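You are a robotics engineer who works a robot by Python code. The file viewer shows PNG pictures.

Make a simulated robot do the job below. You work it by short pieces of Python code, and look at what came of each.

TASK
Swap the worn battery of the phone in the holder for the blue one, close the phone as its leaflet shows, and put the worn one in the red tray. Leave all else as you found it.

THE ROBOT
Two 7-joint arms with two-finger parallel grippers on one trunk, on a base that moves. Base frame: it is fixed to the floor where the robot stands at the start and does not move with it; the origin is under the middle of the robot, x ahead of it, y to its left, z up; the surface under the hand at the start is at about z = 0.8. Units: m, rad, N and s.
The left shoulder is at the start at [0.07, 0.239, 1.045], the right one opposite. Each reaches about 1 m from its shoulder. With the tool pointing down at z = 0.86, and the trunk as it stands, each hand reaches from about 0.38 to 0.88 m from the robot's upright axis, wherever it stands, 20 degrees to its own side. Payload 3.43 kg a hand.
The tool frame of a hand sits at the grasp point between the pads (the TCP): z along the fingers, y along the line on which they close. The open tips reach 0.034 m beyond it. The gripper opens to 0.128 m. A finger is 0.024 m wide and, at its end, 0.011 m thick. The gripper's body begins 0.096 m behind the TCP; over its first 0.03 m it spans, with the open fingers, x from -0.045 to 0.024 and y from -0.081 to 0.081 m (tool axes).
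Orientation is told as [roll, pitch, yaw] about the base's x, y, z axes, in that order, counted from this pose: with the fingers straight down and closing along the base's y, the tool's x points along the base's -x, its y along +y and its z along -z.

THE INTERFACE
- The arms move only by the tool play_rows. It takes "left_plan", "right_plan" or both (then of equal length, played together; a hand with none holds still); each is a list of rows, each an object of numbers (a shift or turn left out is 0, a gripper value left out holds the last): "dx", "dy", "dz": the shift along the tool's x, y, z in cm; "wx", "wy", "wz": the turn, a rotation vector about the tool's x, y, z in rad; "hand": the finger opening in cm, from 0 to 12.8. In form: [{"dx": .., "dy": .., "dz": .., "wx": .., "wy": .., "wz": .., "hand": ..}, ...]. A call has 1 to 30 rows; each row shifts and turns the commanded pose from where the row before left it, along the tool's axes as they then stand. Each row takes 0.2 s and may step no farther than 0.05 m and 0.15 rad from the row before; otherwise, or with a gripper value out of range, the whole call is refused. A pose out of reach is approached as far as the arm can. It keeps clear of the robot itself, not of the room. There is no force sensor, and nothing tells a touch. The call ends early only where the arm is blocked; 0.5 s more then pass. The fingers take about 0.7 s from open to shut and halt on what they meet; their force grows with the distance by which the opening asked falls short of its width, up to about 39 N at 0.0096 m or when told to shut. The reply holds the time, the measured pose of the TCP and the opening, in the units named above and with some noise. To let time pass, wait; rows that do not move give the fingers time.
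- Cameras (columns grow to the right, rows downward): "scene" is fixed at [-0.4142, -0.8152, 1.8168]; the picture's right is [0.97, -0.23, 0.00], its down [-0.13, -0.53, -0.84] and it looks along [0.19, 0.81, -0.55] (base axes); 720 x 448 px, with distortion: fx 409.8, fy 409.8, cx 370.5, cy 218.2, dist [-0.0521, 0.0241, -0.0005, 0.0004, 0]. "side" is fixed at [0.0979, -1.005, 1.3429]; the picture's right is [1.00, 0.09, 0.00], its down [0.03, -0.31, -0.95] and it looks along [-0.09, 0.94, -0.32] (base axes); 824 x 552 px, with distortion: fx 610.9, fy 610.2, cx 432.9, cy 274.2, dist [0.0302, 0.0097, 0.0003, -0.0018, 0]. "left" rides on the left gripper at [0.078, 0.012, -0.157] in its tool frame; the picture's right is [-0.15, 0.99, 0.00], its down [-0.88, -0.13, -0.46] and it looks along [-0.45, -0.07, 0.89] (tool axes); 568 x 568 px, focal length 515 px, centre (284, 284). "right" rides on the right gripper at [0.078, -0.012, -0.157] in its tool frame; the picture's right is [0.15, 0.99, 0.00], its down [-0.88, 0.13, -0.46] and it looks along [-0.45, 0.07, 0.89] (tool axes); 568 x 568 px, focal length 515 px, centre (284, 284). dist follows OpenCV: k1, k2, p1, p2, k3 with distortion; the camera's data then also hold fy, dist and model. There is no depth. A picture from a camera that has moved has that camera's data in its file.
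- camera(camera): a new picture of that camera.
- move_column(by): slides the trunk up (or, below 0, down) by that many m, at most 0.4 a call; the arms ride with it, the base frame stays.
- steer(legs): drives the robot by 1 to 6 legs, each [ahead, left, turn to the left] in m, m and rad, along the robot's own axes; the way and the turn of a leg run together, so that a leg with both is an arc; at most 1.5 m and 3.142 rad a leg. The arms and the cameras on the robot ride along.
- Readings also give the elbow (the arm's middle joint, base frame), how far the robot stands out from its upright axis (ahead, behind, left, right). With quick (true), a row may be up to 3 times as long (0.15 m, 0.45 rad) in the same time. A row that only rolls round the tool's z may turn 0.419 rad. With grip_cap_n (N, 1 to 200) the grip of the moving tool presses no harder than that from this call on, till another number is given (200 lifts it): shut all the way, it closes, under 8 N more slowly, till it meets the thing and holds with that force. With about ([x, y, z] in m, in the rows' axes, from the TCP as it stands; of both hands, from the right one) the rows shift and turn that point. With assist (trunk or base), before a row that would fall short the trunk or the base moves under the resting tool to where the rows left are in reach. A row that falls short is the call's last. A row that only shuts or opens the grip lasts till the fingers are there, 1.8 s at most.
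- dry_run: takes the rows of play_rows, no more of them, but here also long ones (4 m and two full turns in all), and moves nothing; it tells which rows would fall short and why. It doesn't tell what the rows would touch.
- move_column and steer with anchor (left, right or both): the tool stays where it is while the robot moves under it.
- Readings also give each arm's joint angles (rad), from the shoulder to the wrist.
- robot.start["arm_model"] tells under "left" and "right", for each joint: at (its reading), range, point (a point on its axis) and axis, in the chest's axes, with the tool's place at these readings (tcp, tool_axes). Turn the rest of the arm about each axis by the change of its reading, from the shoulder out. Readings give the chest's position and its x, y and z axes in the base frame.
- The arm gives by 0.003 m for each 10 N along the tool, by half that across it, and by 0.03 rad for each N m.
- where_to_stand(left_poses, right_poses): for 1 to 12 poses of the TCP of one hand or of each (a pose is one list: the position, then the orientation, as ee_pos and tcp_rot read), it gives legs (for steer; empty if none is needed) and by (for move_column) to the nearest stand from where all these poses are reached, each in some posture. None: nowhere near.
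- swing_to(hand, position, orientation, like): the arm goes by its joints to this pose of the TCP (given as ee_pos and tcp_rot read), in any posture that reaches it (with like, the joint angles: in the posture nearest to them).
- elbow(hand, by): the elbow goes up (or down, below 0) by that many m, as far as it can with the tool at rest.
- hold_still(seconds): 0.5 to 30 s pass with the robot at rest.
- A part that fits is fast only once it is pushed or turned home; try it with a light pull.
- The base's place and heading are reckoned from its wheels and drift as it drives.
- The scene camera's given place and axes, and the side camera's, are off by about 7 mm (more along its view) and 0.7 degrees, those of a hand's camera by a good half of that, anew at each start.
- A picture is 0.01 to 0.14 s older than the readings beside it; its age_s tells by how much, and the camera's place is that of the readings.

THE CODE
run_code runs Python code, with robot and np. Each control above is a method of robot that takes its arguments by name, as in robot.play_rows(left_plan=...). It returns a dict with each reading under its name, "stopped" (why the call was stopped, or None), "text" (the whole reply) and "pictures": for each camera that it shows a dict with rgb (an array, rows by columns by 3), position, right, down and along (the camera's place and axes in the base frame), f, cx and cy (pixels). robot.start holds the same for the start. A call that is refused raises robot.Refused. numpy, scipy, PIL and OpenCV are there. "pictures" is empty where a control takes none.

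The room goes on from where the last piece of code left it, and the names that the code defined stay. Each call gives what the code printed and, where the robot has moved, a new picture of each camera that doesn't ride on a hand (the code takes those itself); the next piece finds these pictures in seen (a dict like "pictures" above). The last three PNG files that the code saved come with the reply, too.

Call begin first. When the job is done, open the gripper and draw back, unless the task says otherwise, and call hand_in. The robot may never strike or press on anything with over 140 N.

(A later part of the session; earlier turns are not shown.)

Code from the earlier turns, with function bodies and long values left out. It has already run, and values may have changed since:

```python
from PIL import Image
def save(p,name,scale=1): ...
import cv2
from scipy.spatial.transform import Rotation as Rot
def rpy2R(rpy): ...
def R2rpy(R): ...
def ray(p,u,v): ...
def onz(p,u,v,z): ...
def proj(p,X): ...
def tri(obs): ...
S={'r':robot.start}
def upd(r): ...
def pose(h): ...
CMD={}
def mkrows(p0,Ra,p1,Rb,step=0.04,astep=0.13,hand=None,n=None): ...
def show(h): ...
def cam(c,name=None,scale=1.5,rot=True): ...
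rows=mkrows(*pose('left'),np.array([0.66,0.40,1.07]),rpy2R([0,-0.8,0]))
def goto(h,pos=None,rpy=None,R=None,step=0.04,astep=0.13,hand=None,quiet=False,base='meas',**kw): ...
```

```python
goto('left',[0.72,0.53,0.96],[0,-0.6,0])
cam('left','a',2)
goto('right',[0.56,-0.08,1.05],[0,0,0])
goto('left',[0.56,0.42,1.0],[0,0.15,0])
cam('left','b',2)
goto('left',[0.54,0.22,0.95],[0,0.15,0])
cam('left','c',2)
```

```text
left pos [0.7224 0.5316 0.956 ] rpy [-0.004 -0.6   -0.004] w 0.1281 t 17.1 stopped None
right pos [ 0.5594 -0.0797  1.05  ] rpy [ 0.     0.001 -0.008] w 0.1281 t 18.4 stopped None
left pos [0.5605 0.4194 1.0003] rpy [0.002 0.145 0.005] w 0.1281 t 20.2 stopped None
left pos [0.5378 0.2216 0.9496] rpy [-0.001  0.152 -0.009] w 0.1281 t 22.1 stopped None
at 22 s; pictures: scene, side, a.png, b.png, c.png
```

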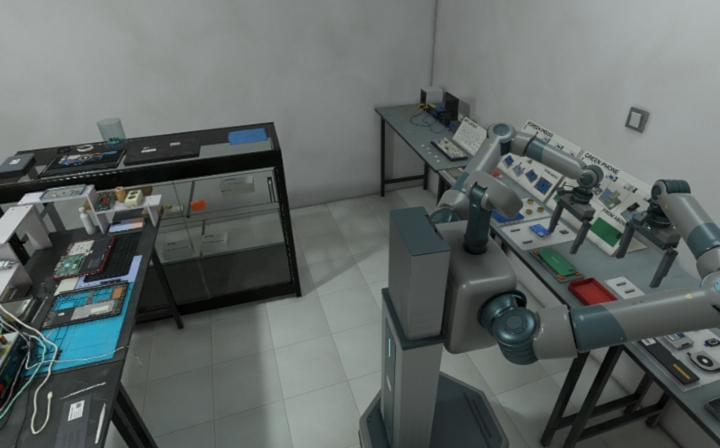

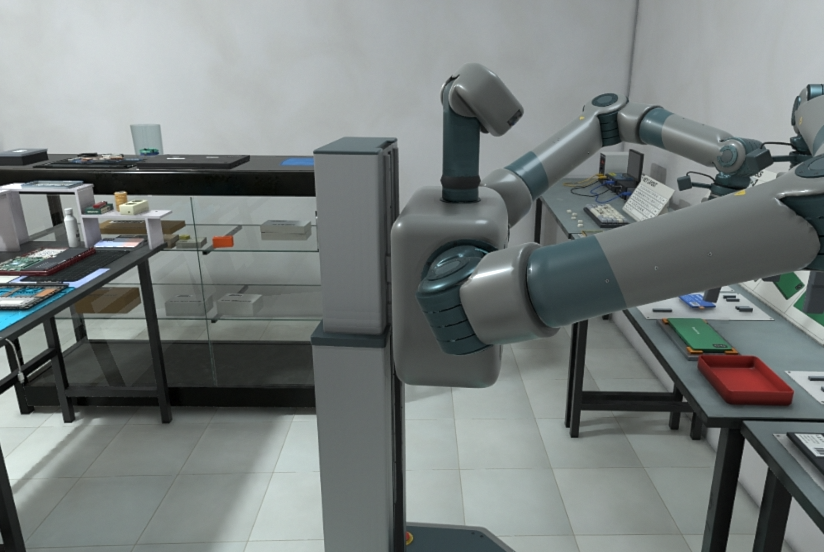

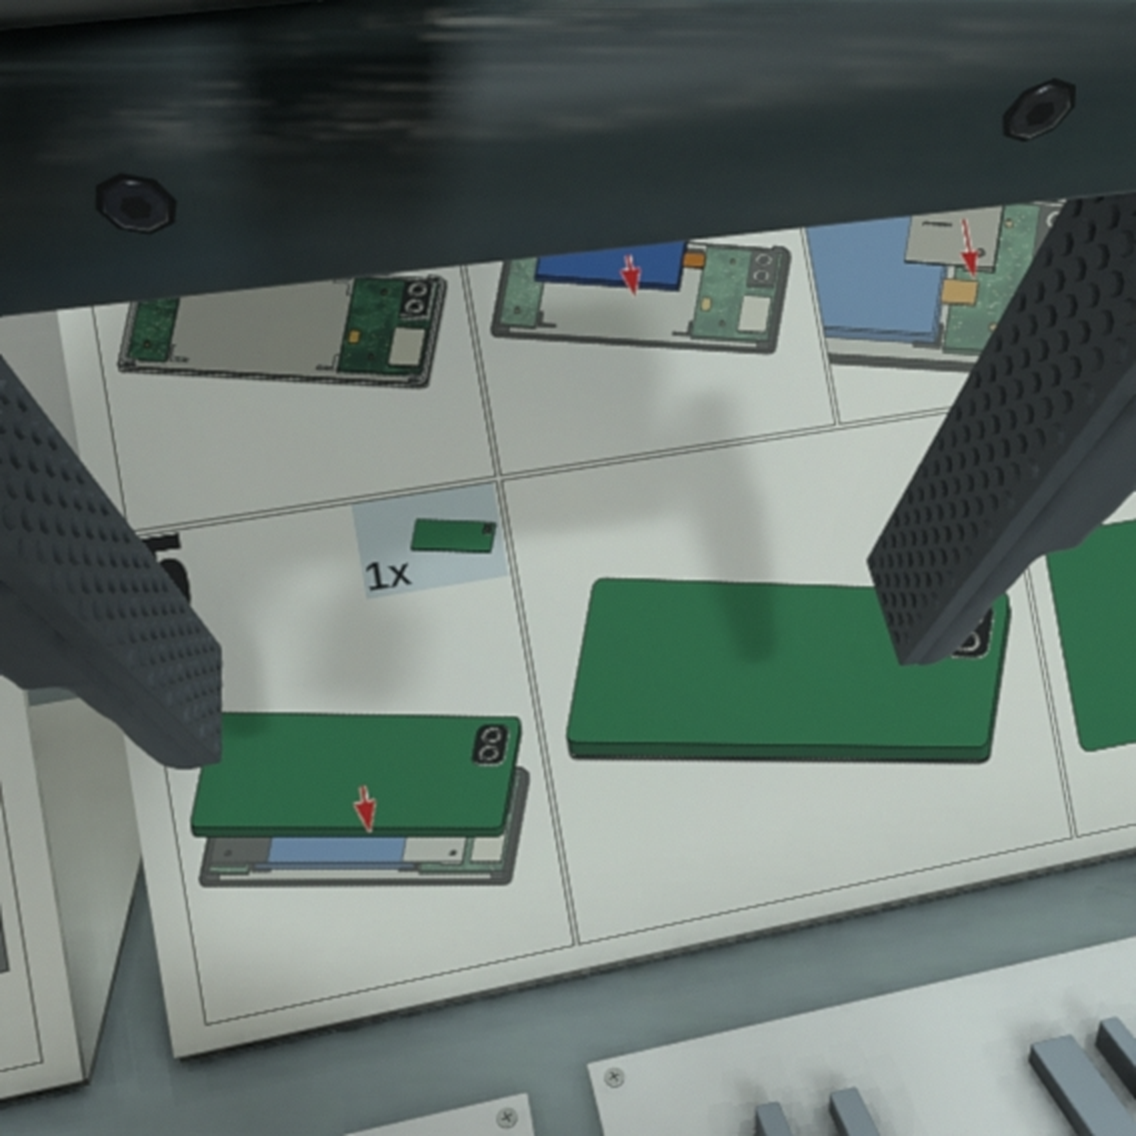

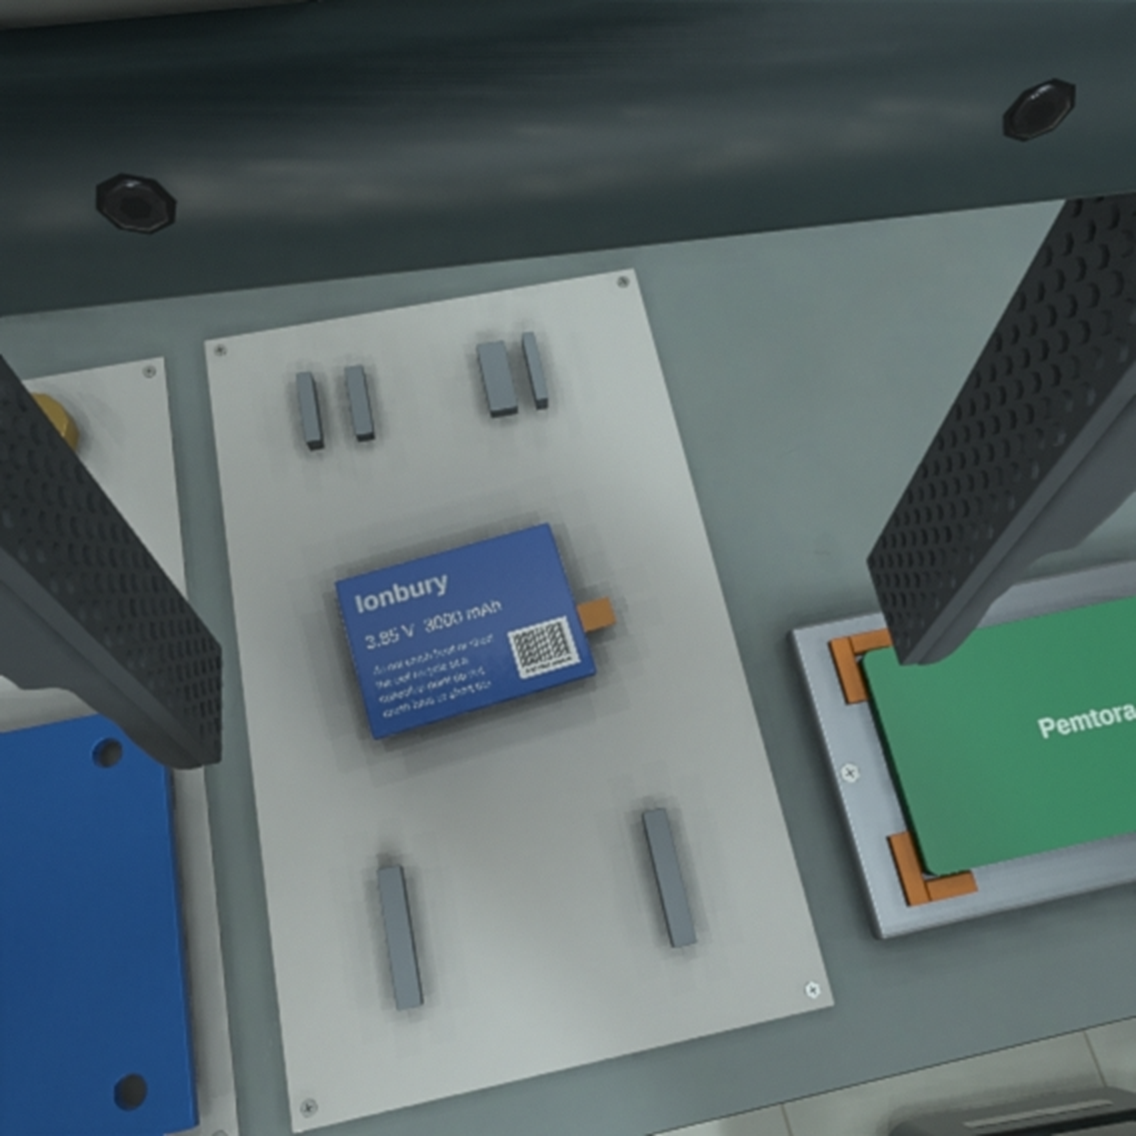

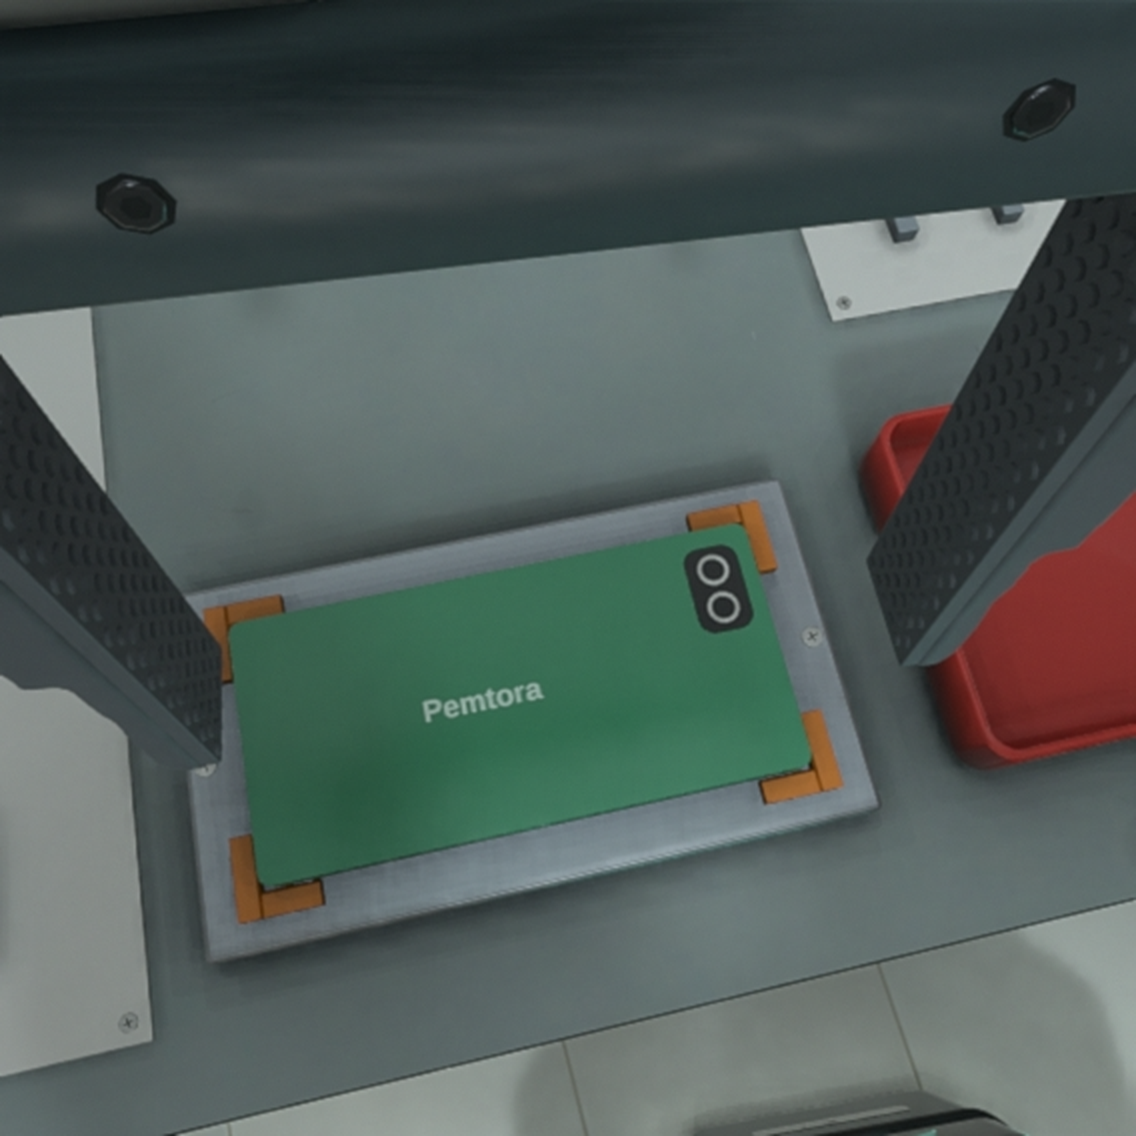

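```python
P=[]
for i in range(5):
    r=robot.camera(camera='left');p=r['pictures']['left'];P.append(np.r_[p['position'],p['along'],p['right']])
print(np.array(P).round(5)); print(r.keys())
for i in range(3):
    r=upd(robot.hold_still(seconds=0.5));show('left')
print(r['text'])
for yaw in [np.pi/2,-np.pi/2]:
    rows=mkrows(*pose('left'),np.array([0.55,0.23,0.86]),rpy2R([0,0,yaw]))
    print(yaw,robot.dry_run(left_plan=rows)['text'])
```

```text
[[ 0.4825  0.2333  1.1179  0.3114 -0.0704 -0.9477  0.1514  0.9882 -0.0235]
 [ 0.4825  0.2333  1.1179  0.3114 -0.0704 -0.9477  0.1514  0.9882 -0.0235]
 [ 0.4825  0.2333  1.1179  0.3114 -0.0704 -0.9477  0.1514  0.9882 -0.0235]
 [ 0.4825  0.2333  1.1179  0.3114 -0.0704 -0.9477  0.1514  0.9882 -0.0235]
 [ 0.4825  0.2333  1.1179  0.3114 -0.0704 -0.9477  0.1514  0.9882 -0.0235]]
dict_keys(['stopped', 'text', 'taken', 'pictures'])
left pos [0.538  0.2215 0.9497] rpy [-0.003  0.152 -0.009] w 0.1281 t 22.6 stopped None
left pos [0.538  0.2216 0.9497] rpy [-0.003  0.152 -0.009] w 0.1281 t 23.1 stopped None
left pos [0.538  0.2216 0.9498] rpy [-0.003  0.152 -0.009] w 0.1281 t 23.6 stopped None
t: 23.6
left_ee_pos: [0.538, 0.2216, 0.9498]
left_tcp_rot: [-0.003, 0.152, -0.009]
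left_grip_width: 0.1281
left_joint angles: [2.194, 0.679, -2.066, 1.848, 2.138, -1.461, 0.981]
left_elbow: [0.3662, 0.4884, 1.2375]
right_ee_pos: [0.5595, -0.0802, 1.0499]
right_tcp_rot: [-0.001, 0.003, -0.008]
right_grip_width: 0.1281
right_joint angles: [2.004, 0.429, -1.522, 1.67, -1.154, 1.749, -1.847]
right_elbow: [0.4356, -0.3853, 1.2139]
trunk travel left (down, up): [-0.525, 0.415]
robot x, y, heading: [0.0006, 0.0004, 0.001]
stands out: [0.632, 0.299, 0.57, 0.456]
chest position: [0.0047, 0.001, 1.0445]
chest axes: [[1.0, 0.0, -0.0042], [0.0, 1.0, -0.0005], [0.0042, 0.0005, 1.0]]
1.5707963267948966 every row is in reach
-1.5707963267948966 every row is in reach
at 24 s; pictures: scene, side
```

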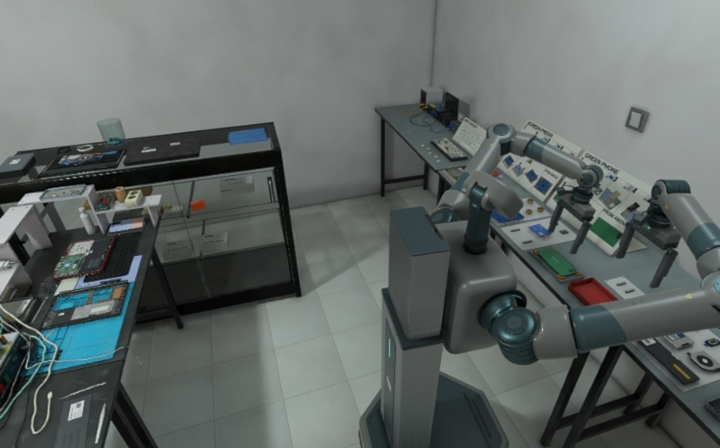

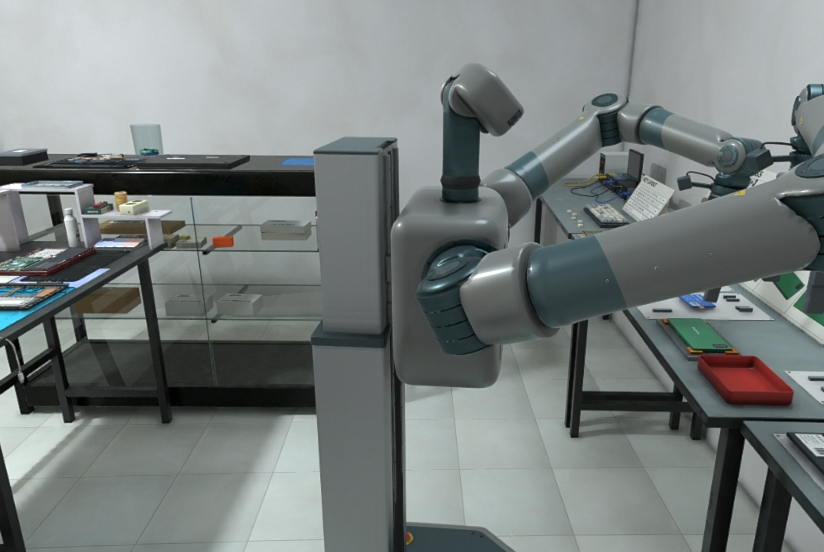

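```python
V=[]
def view(h,pos,rpy,store=V):
    goto(h,pos,rpy,quiet=True)
    upd(robot.hold_still(seconds=0.5))
    p=robot.camera(camera=h)['pictures'][h]
    p['tp'],p['tR']=pose(h)
    store.append(p);return p
def montage(ps,name,cols=3,rot=True,scale=1):
    ims=[np.ascontiguousarray(p['rgb'][::-1,::-1]) if rot else p['rgb'] for p in ps]
    while len(ims)%cols: ims.append(np.zeros_like(ims[0]))
    M=np.vstack([np.hstack(ims[i:i+cols]) for i in range(0,len(ims),cols)])
    im=Image.fromarray(M)
    if scale!=1: im=im.resize((int(im.width*scale),int(im.height*scale)),Image.LANCZOS)
    im.save(name)
view('left',[0.54,0.23,0.93],[0,0.15,0])
view('left',[0.52,0.25,0.90],[0,-0.35,0])
view('left',[0.55,0.23,0.93],[0,0,0.8])
view('left',[0.55,0.20,0.93],[0,0,1.5708])
view('left',[0.55,0.26,0.88],[0,0,1.5708])
view('left',[0.55,0.25,0.93],[0,0,-0.8])
view('left',[0.55,0.28,0.95],[0,0,-1.5708])
view('left',[0.55,0.23,0.88],[0,0,-1.5708])
view('left',[0.55,0.27,0.89],[-0.45,0,-1.5708])
show('left')
montage(V,'a.png')
```

```text
left pos [0.5515 0.269  0.8912] rpy [-0.45   0.    -1.569] w 0.1281 t 43.6 stopped None
at 44 s; pictures: scene, side, a.png
```

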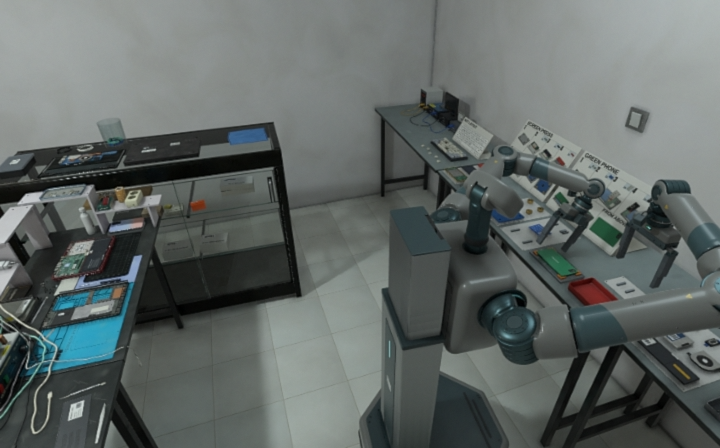

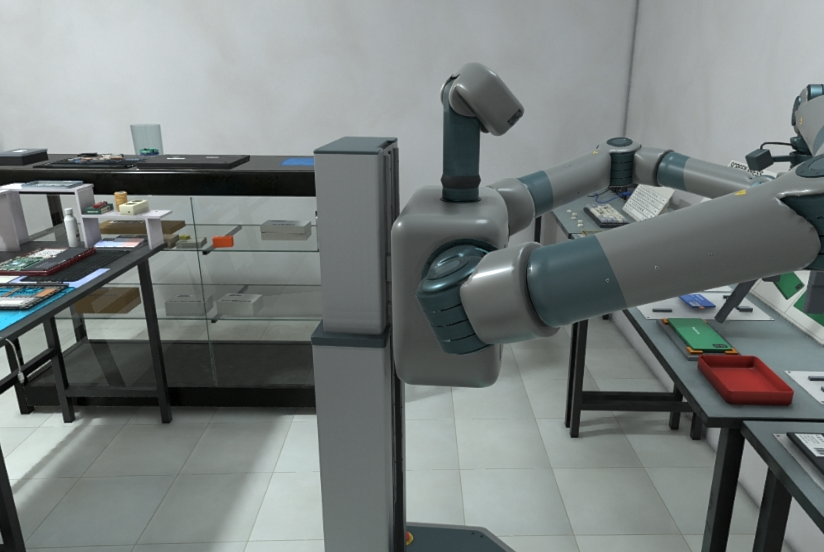

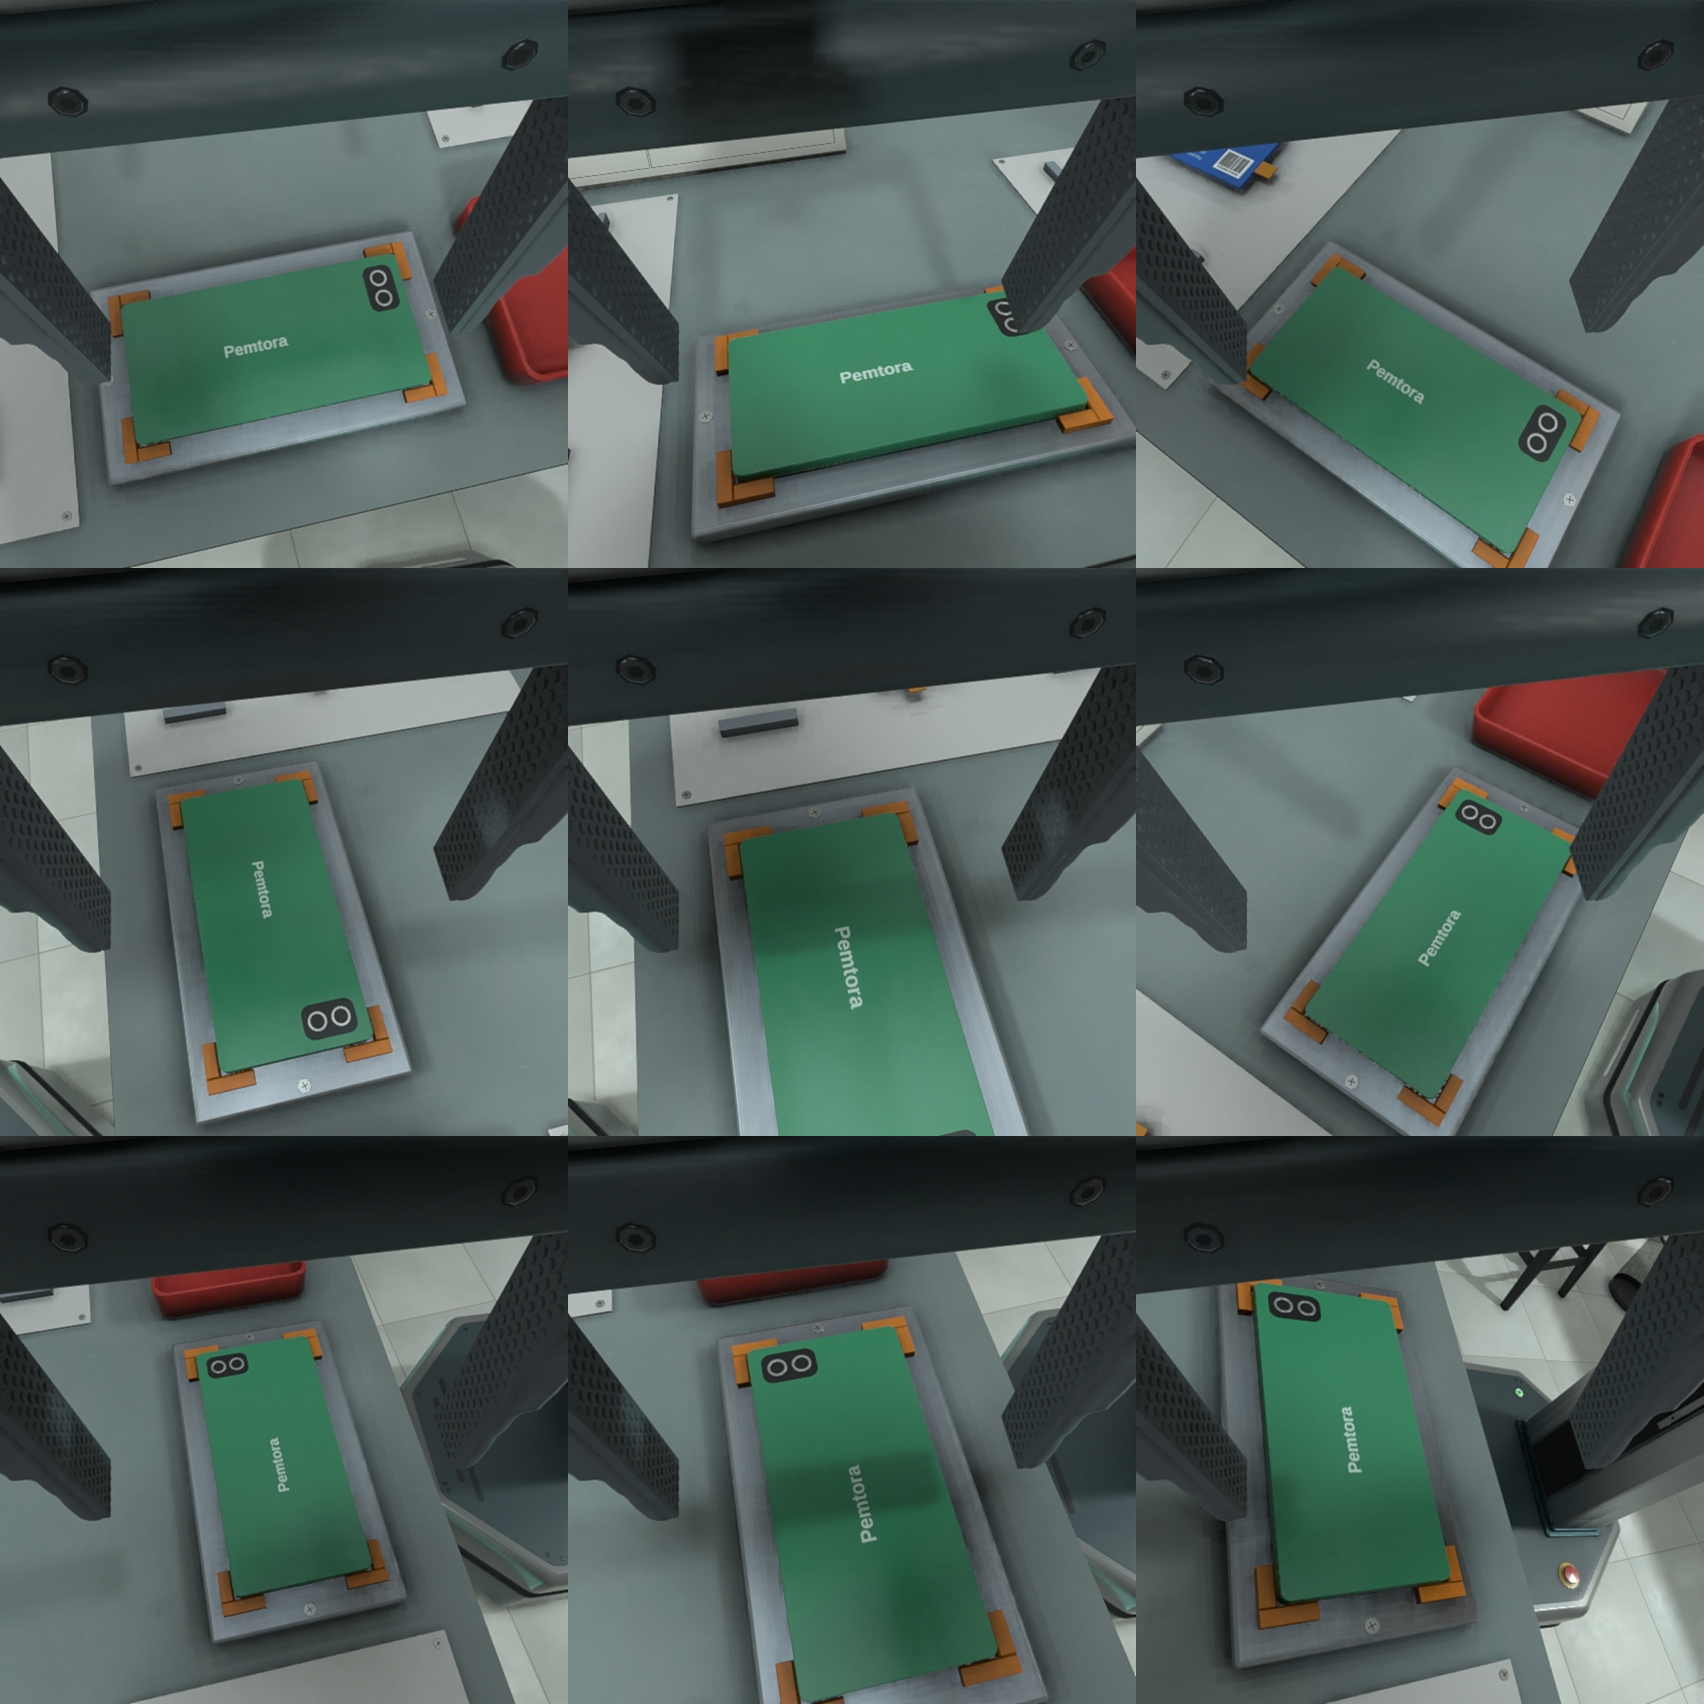

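```python
from scipy.optimize import least_squares
CAL={'left':np.zeros(6),'right':np.zeros(6)}
def campose(p,cal):
    Rc=np.c_[p['right'],p['down'],p['along']]
    U,_,Vt=np.linalg.svd(Rc);Rc=U@Vt
    return np.array(p['position'])+Rc@cal[:3], Rc@Rot.from_rotvec(cal[3:6]).as_matrix()
def hcal(p): return CAL[p.get('h','left')]
def cproj(p,X,cal=None):
    cal=hcal(p) if cal is None else cal
    o,Rc=campose(p,cal);d=(np.asarray(X)-o)@Rc
    c=p.get('c0',283.5)
    return np.stack([c+p['f']*d[...,0]/d[...,2],c+p['f']*d[...,1]/d[...,2]],-1)
def cray(p,uv,cal=None):
    cal=hcal(p) if cal is None else cal
    o,Rc=campose(p,cal);c=p.get('c0',283.5)
    d=Rc@np.array([(uv[0]-c)/p['f'],(uv[1]-c)/p['f'],1]);return o,d/np.linalg.norm(d)
def conz(p,uv,z):
    o,d=cray(p,uv);return o+d*(z-o[2])/d[2]
def ctri(obs):
    A=np.zeros((3,3));b=np.zeros(3)
    for p,uv in obs:
        o,d=cray(p,uv);M=np.eye(3)-np.outer(d,d);A+=M;b+=M@o
    X=np.linalg.solve(A,b);return X,np.round([cproj(p,X)-uv for p,uv in obs],1)
def ortho(p,c,hx,hy,res):
    # picture: up=+x, right=-y
    nx=int(round(2*hx/res))+1;ny=int(round(2*hy/res))+1
    xs=c[0]+hx-res*np.arange(nx);ys=c[1]+hy-res*np.arange(ny)
    X=np.stack([np.repeat(xs[:,None],ny,1),np.repeat(ys[None],nx,0),np.full((nx,ny),c[2])],-1)
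    uv=cproj(p,X).astype(np.float32)
    return cv2.remap(p['rgb'],uv[...,0],uv[...,1],cv2.INTER_CUBIC)
def mm(i,x,y,cols=3): return np.array([567-(x-568*(i%cols)),567-(y-568*(i//cols))],float)
man={'sR':{0:(430,314),1:(1070,345),2:(1569,499),3:(304,1085),5:(1524,807),6:(249,1336),7:(818,1327),8:(1320,1284)},
'sL':{1:(706,416),2:(1279,309),3:(238,779),4:(814,812),5:(1351,1081),6:(309,1609),8:(1372,1626)},
'r1':{0:(378,278),2:(1548,423),3:(341,1016),5:(1470,812),6:(218,1366),7:(777,1367),8:(1283,1305)},
'r2':{0:(384,297),2:(1536,443),3:(317,1021),5:(1487,821),6:(236,1364),7:(801,1363),8:(1306,1307)},
'sM':{0:(66,516),2:(1166,375),3:(138,768),4:(686,794),6:(438,1643),8:(1503,1674)},
'txt':{0:(256,346),1:(876,371),2:(1396,381),3:(262,889),4:(849,967),5:(1439,937),6:(279,1464),7:(861,1503),8:(1351,1439)}}
OBS={k:{i:mm(i,*xy) for i,xy in d.items()} for k,d in man.items()}
def BA(OBS,V,h='left'):
    ks=list(OBS);X0=[ctri([(V[i],uv) for i,uv in OBS[k].items()])[0] for k in ks]
    def f(x):
        res=[]
        for j,k in enumerate(ks):
            for i,uv in OBS[k].items(): res+=list(cproj(V[i],x[6+3*j:9+3*j],x[:6])-uv)
        return np.r_[res,x[:3]/0.004*0.3,x[3:6]/0.007*0.3]
    s=least_squares(f,np.r_[CAL[h],np.ravel(X0)],x_scale=1e-3,loss='soft_l1')
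    CAL[h]=s.x[:6];print('cal',s.x[:6].round(5),'rms',np.sqrt(np.mean(s.fun[:-6]**2)))
    print('sd',np.sqrt(np.diag(np.linalg.inv(s.jac.T@s.jac)))[:9].round(5)*np.sqrt(np.mean(s.fun[:-6]**2)))
    return {k:s.x[6+3*j:9+3*j] for j,k in enumerate(ks)}
PT=BA(OBS,V)
def refine(OBS,V,PT,half,res=0.0001):
    for k in OBS:
        hx,hy=half.get(k,(0.004,0.004));m=0.0015
        g=lambda im:cv2.cvtColor(im,cv2.COLOR_RGB2GRAY).astype(np.float32)
        ts=[g(ortho(V[i],PT[k],hx,hy,res)) for i in OBS[k]]
        T=np.mean([(t-t.mean())/t.std() for t in ts],0).astype(np.float32)
        for i in OBS[k]:
            I=g(ortho(V[i],PT[k],hx+m,hy+m,res))
            C=cv2.matchTemplate(I,T,cv2.TM_CCOEFF_NORMED);_,mx,_,(a,b)=cv2.minMaxLoc(C)
            if mx>0.5: OBS[k][i]=cproj(V[i],PT[k]+[m-b*res,m-a*res,0])
for it in range(3):
    refine(OBS,V,PT,{'txt':(0.005,0.019)});PT=BA(OBS,V)
for k in PT: print(k,PT[k].round(4),np.round([cproj(V[i],PT[k])-uv for i,uv in OBS[k].items()],1).tolist())
```

```text
cal [-0.00136  0.0036   0.00445  0.00756 -0.00047 -0.00052] rms 0.9262704009151007
sd [0.00075954 0.00091701 0.00126899 0.00311227 0.00274176 0.00366803
 0.00041682 0.0006947  0.00095406]
cal [-0.00145  0.00271  0.00462  0.00492 -0.00048  0.0008 ] rms 0.8650481651700788
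sd [0.00069204 0.00086505 0.00115051 0.00285466 0.00250864 0.00328718
 0.00038062 0.00064879 0.0008564 ]
cal [-1.57e-03  2.64e-03  4.56e-03  4.75e-03 -9.00e-05  4.90e-04] rms 0.8820614503282318
sd [0.00071447 0.00088206 0.00117314 0.00291962 0.0025668  0.00335183
 0.00038811 0.00067037 0.00088206]
cal [-0.00149  0.00267  0.00473  0.00485 -0.00039  0.00097] rms 0.8830604683840106
sd [0.00070645 0.00088306 0.00117447 0.00292293 0.00254321 0.00333797
 0.00038855 0.0006623  0.00087423]
sR [0.5523 0.1374 0.8118] [[-1.5, 1.4], [0.0, 0.9], [2.6, -0.1], [0.5, -0.5], [-0.0, -0.5], [-0.1, -0.6], [-0.2, 0.3], [0.7, -0.2]]
sL [0.5404 0.3203 0.8125] [[-1.1, 1.4], [1.1, -0.1], [-0.0, -0.2], [-0.3, -0.3], [-0.6, -0.4], [0.0, -0.9], [-0.0, -0.2]]
r1 [0.575  0.1655 0.8218] [[-1.7, 2.0], [2.0, 0.2], [0.4, -0.3], [-0.0, -0.1], [0.0, -0.6], [0.1, 0.4], [0.1, -0.1]]
r2 [0.5633 0.1648 0.8217] [[-1.6, 1.9], [2.0, 0.2], [0.4, -0.3], [0.0, -0.1], [0.1, -0.6], [-0.0, 0.4], [0.2, -0.1]]
sM [0.4745 0.3466 0.804 ] [[-2.6, 1.2], [1.2, -0.2], [0.3, 0.1], [-0.1, 0.4], [-0.3, -0.6], [0.2, 0.1]]
txt [0.5455 0.239  0.8218] [[-1.7, 1.6], [-0.5, 2.2], [1.6, 0.1], [0.2, -0.4], [-0.3, -0.5], [-0.1, -0.5], [-0.0, -0.8], [-0.3, -0.5], [-0.4, -0.4]]
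at 44 s; pictures: none, as the robot has not moved
```

```python
def crop(p,x0,y0,x1,y1,s,name,rot=True):
    a=p['rgb'][::-1,::-1] if rot else p['rgb']
    Image.fromarray(np.ascontiguousarray(a[y0:y1,x0:x1])).resize(((x1-x0)*s,(y1-y0)*s),Image.BICUBIC).save(name)
crop(V[1],110,270,568,560,3,'a.png')
def omap(p,c,hx,hy,res,name=None,grid=0.01):
    im=ortho(p,c,hx,hy,res).copy();ov=im.copy()
    if grid:
        for x in np.arange(np.ceil((c[0]-hx)/grid),np.floor((c[0]+hx)/grid)+1)*grid:
            r_=int(round((c[0]+hx-x)/res));cv2.line(ov,(0,r_),(im.shape[1],r_),(255,255,0),1)
        for y in np.arange(np.ceil((c[1]-hy)/grid),np.floor((c[1]+hy)/grid)+1)*grid:
            c_=int(round((c[1]+hy-y)/res));cv2.line(ov,(c_,0),(c_,im.shape[0]),(255,255,0),1)
        im=cv2.addWeighted(im,0.75,ov,0.25,0)
        for x in np.arange(np.ceil((c[0]-hx)/grid),np.floor((c[0]+hx)/grid)+1)*grid:
            r_=int(round((c[0]+hx-x)/res));cv2.putText(im,'%.3f'%x,(2,r_-2),0,0.4,(255,255,0),1)
        for y in np.arange(np.ceil((c[1]-hy)/grid),np.floor((c[1]+hy)/grid)+1)*grid:
            c_=int(round((c[1]+hy-y)/res));cv2.putText(im,'%.3f'%y,(c_+2,12),0,0.4,(255,255,0),1)
    if name: Image.fromarray(im).save(name)
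    return im
omap(V[6],[0.545,0.23,0.8218],0.06,0.11,0.00015,'b.png')
crop(V[8],60,120,400,560,3,'c.png')
```

```text
at 44 s; pictures: a.png, b.png, c.png
```

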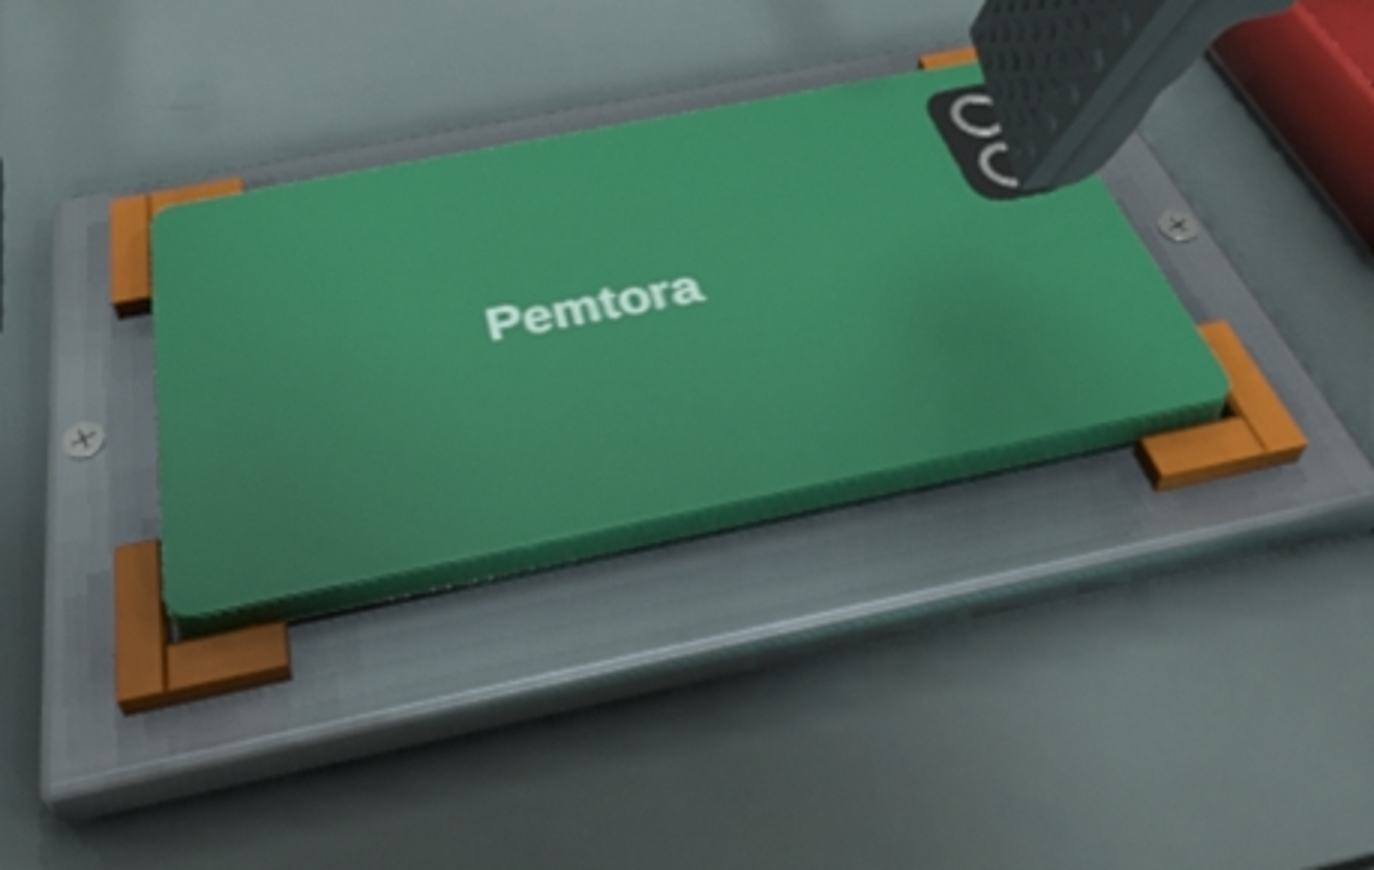

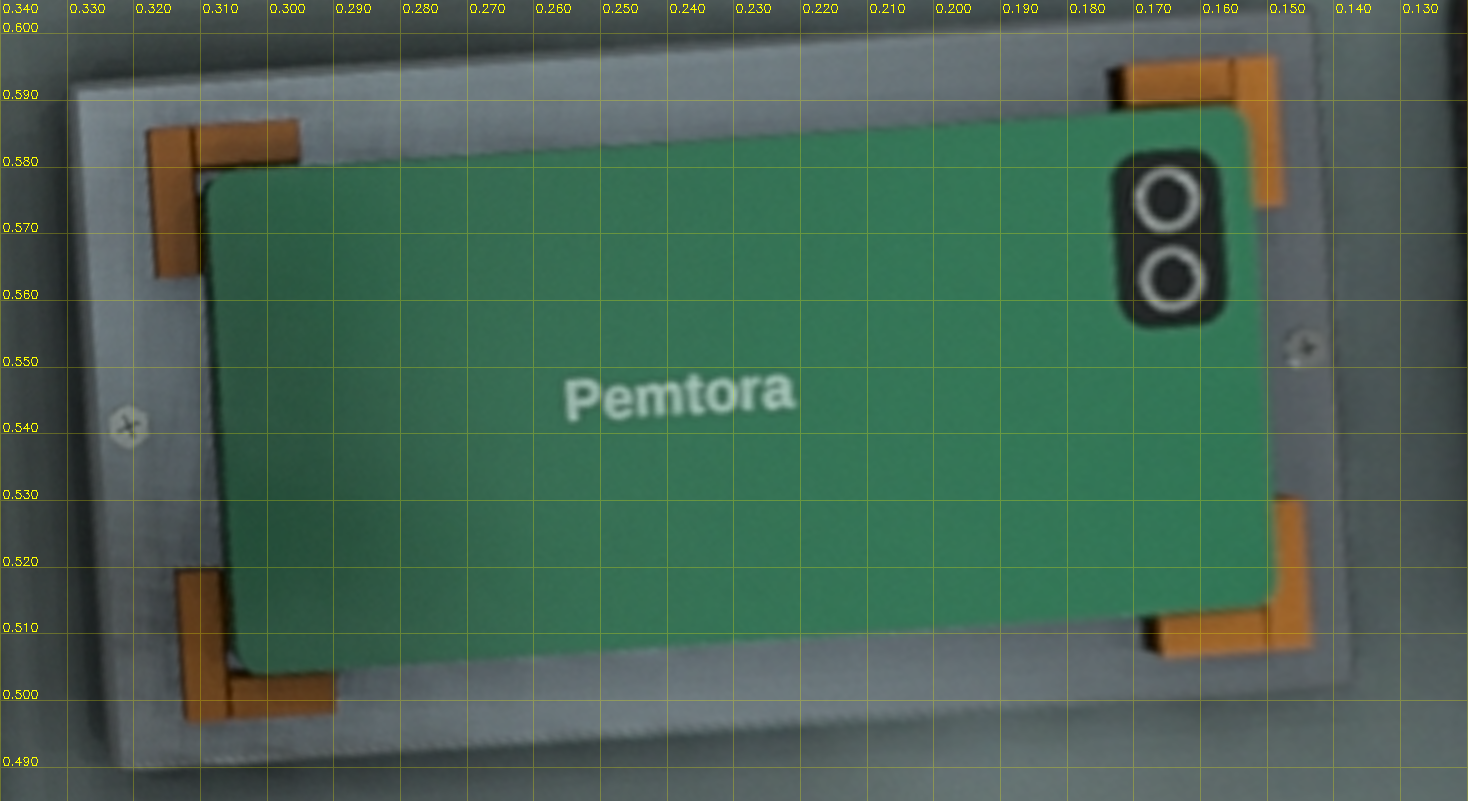

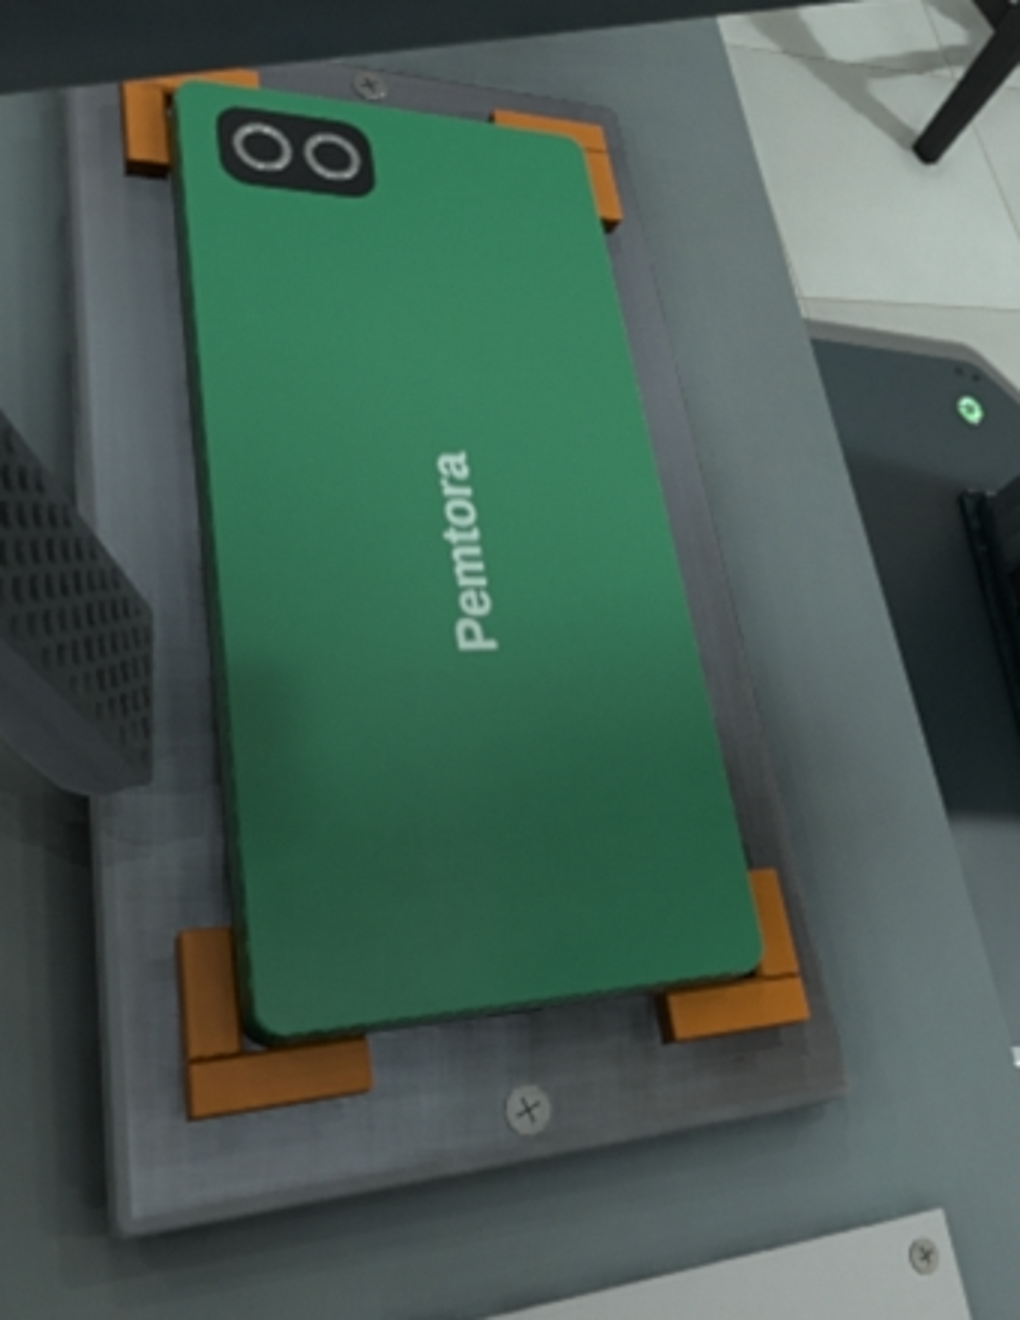

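```python
YAW=-np.pi/2+0.065
def grip(h,w,n=1,**kw):
    r=upd(robot.play_rows(**{h+'_plan':[{'hand':float(w)}]*n},**kw));return r
def snap(h='left',wait=0.5):
    if wait: upd(robot.hold_still(seconds=wait))
    p=robot.camera(camera=h)['pictures'][h];p['h']=h
    p['tp'],p['tR']=pose(h);p['w']=S['r'][h+'_grip_width'];return p
goto('left',[0.5465,0.229,0.90],[0,0,YAW])
for i in range(3): goto('left',[0.5465,0.229,0.90],[0,0,YAW])
F=[]
for w in [12.8,9,6,3]:
    grip('left',w);F.append(snap());show('left')
montage(F,'a.png',2,scale=1.4)
```

```text
left pos [0.5469 0.2271 0.9022] rpy [ 0.002  0.    -1.501] w 0.1281 t 44.9 stopped None
left pos [0.5453 0.2299 0.899 ] rpy [ 0.003  0.005 -1.512] w 0.1281 t 45.6 stopped None
left pos [0.5455 0.2298 0.9   ] rpy [-0.002 -0.004 -1.503] w 0.1281 t 46.2 stopped None
left pos [0.5463 0.2293 0.8997] rpy [ 0.000e+00  1.000e-03 -1.504e+00] w 0.1281 t 46.7 stopped None
left pos [0.546  0.2291 0.8996] rpy [ 0.     0.003 -1.504] w 0.1281 t 47.4 stopped None
left pos [0.5472 0.2275 0.9019] rpy [ 0.000e+00  1.000e-03 -1.504e+00] w 0.09 t 48.5 stopped None
left pos [0.547  0.2274 0.9018] rpy [-2.000e-03  1.000e-03 -1.504e+00] w 0.0601 t 49.6 stopped None
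left pos [0.5462 0.228  0.8987] rpy [-3.000e-03  1.000e-03 -1.503e+00] w 0.0299 t 50.8 stopped None
at 51 s; pictures: scene, side, a.png
```

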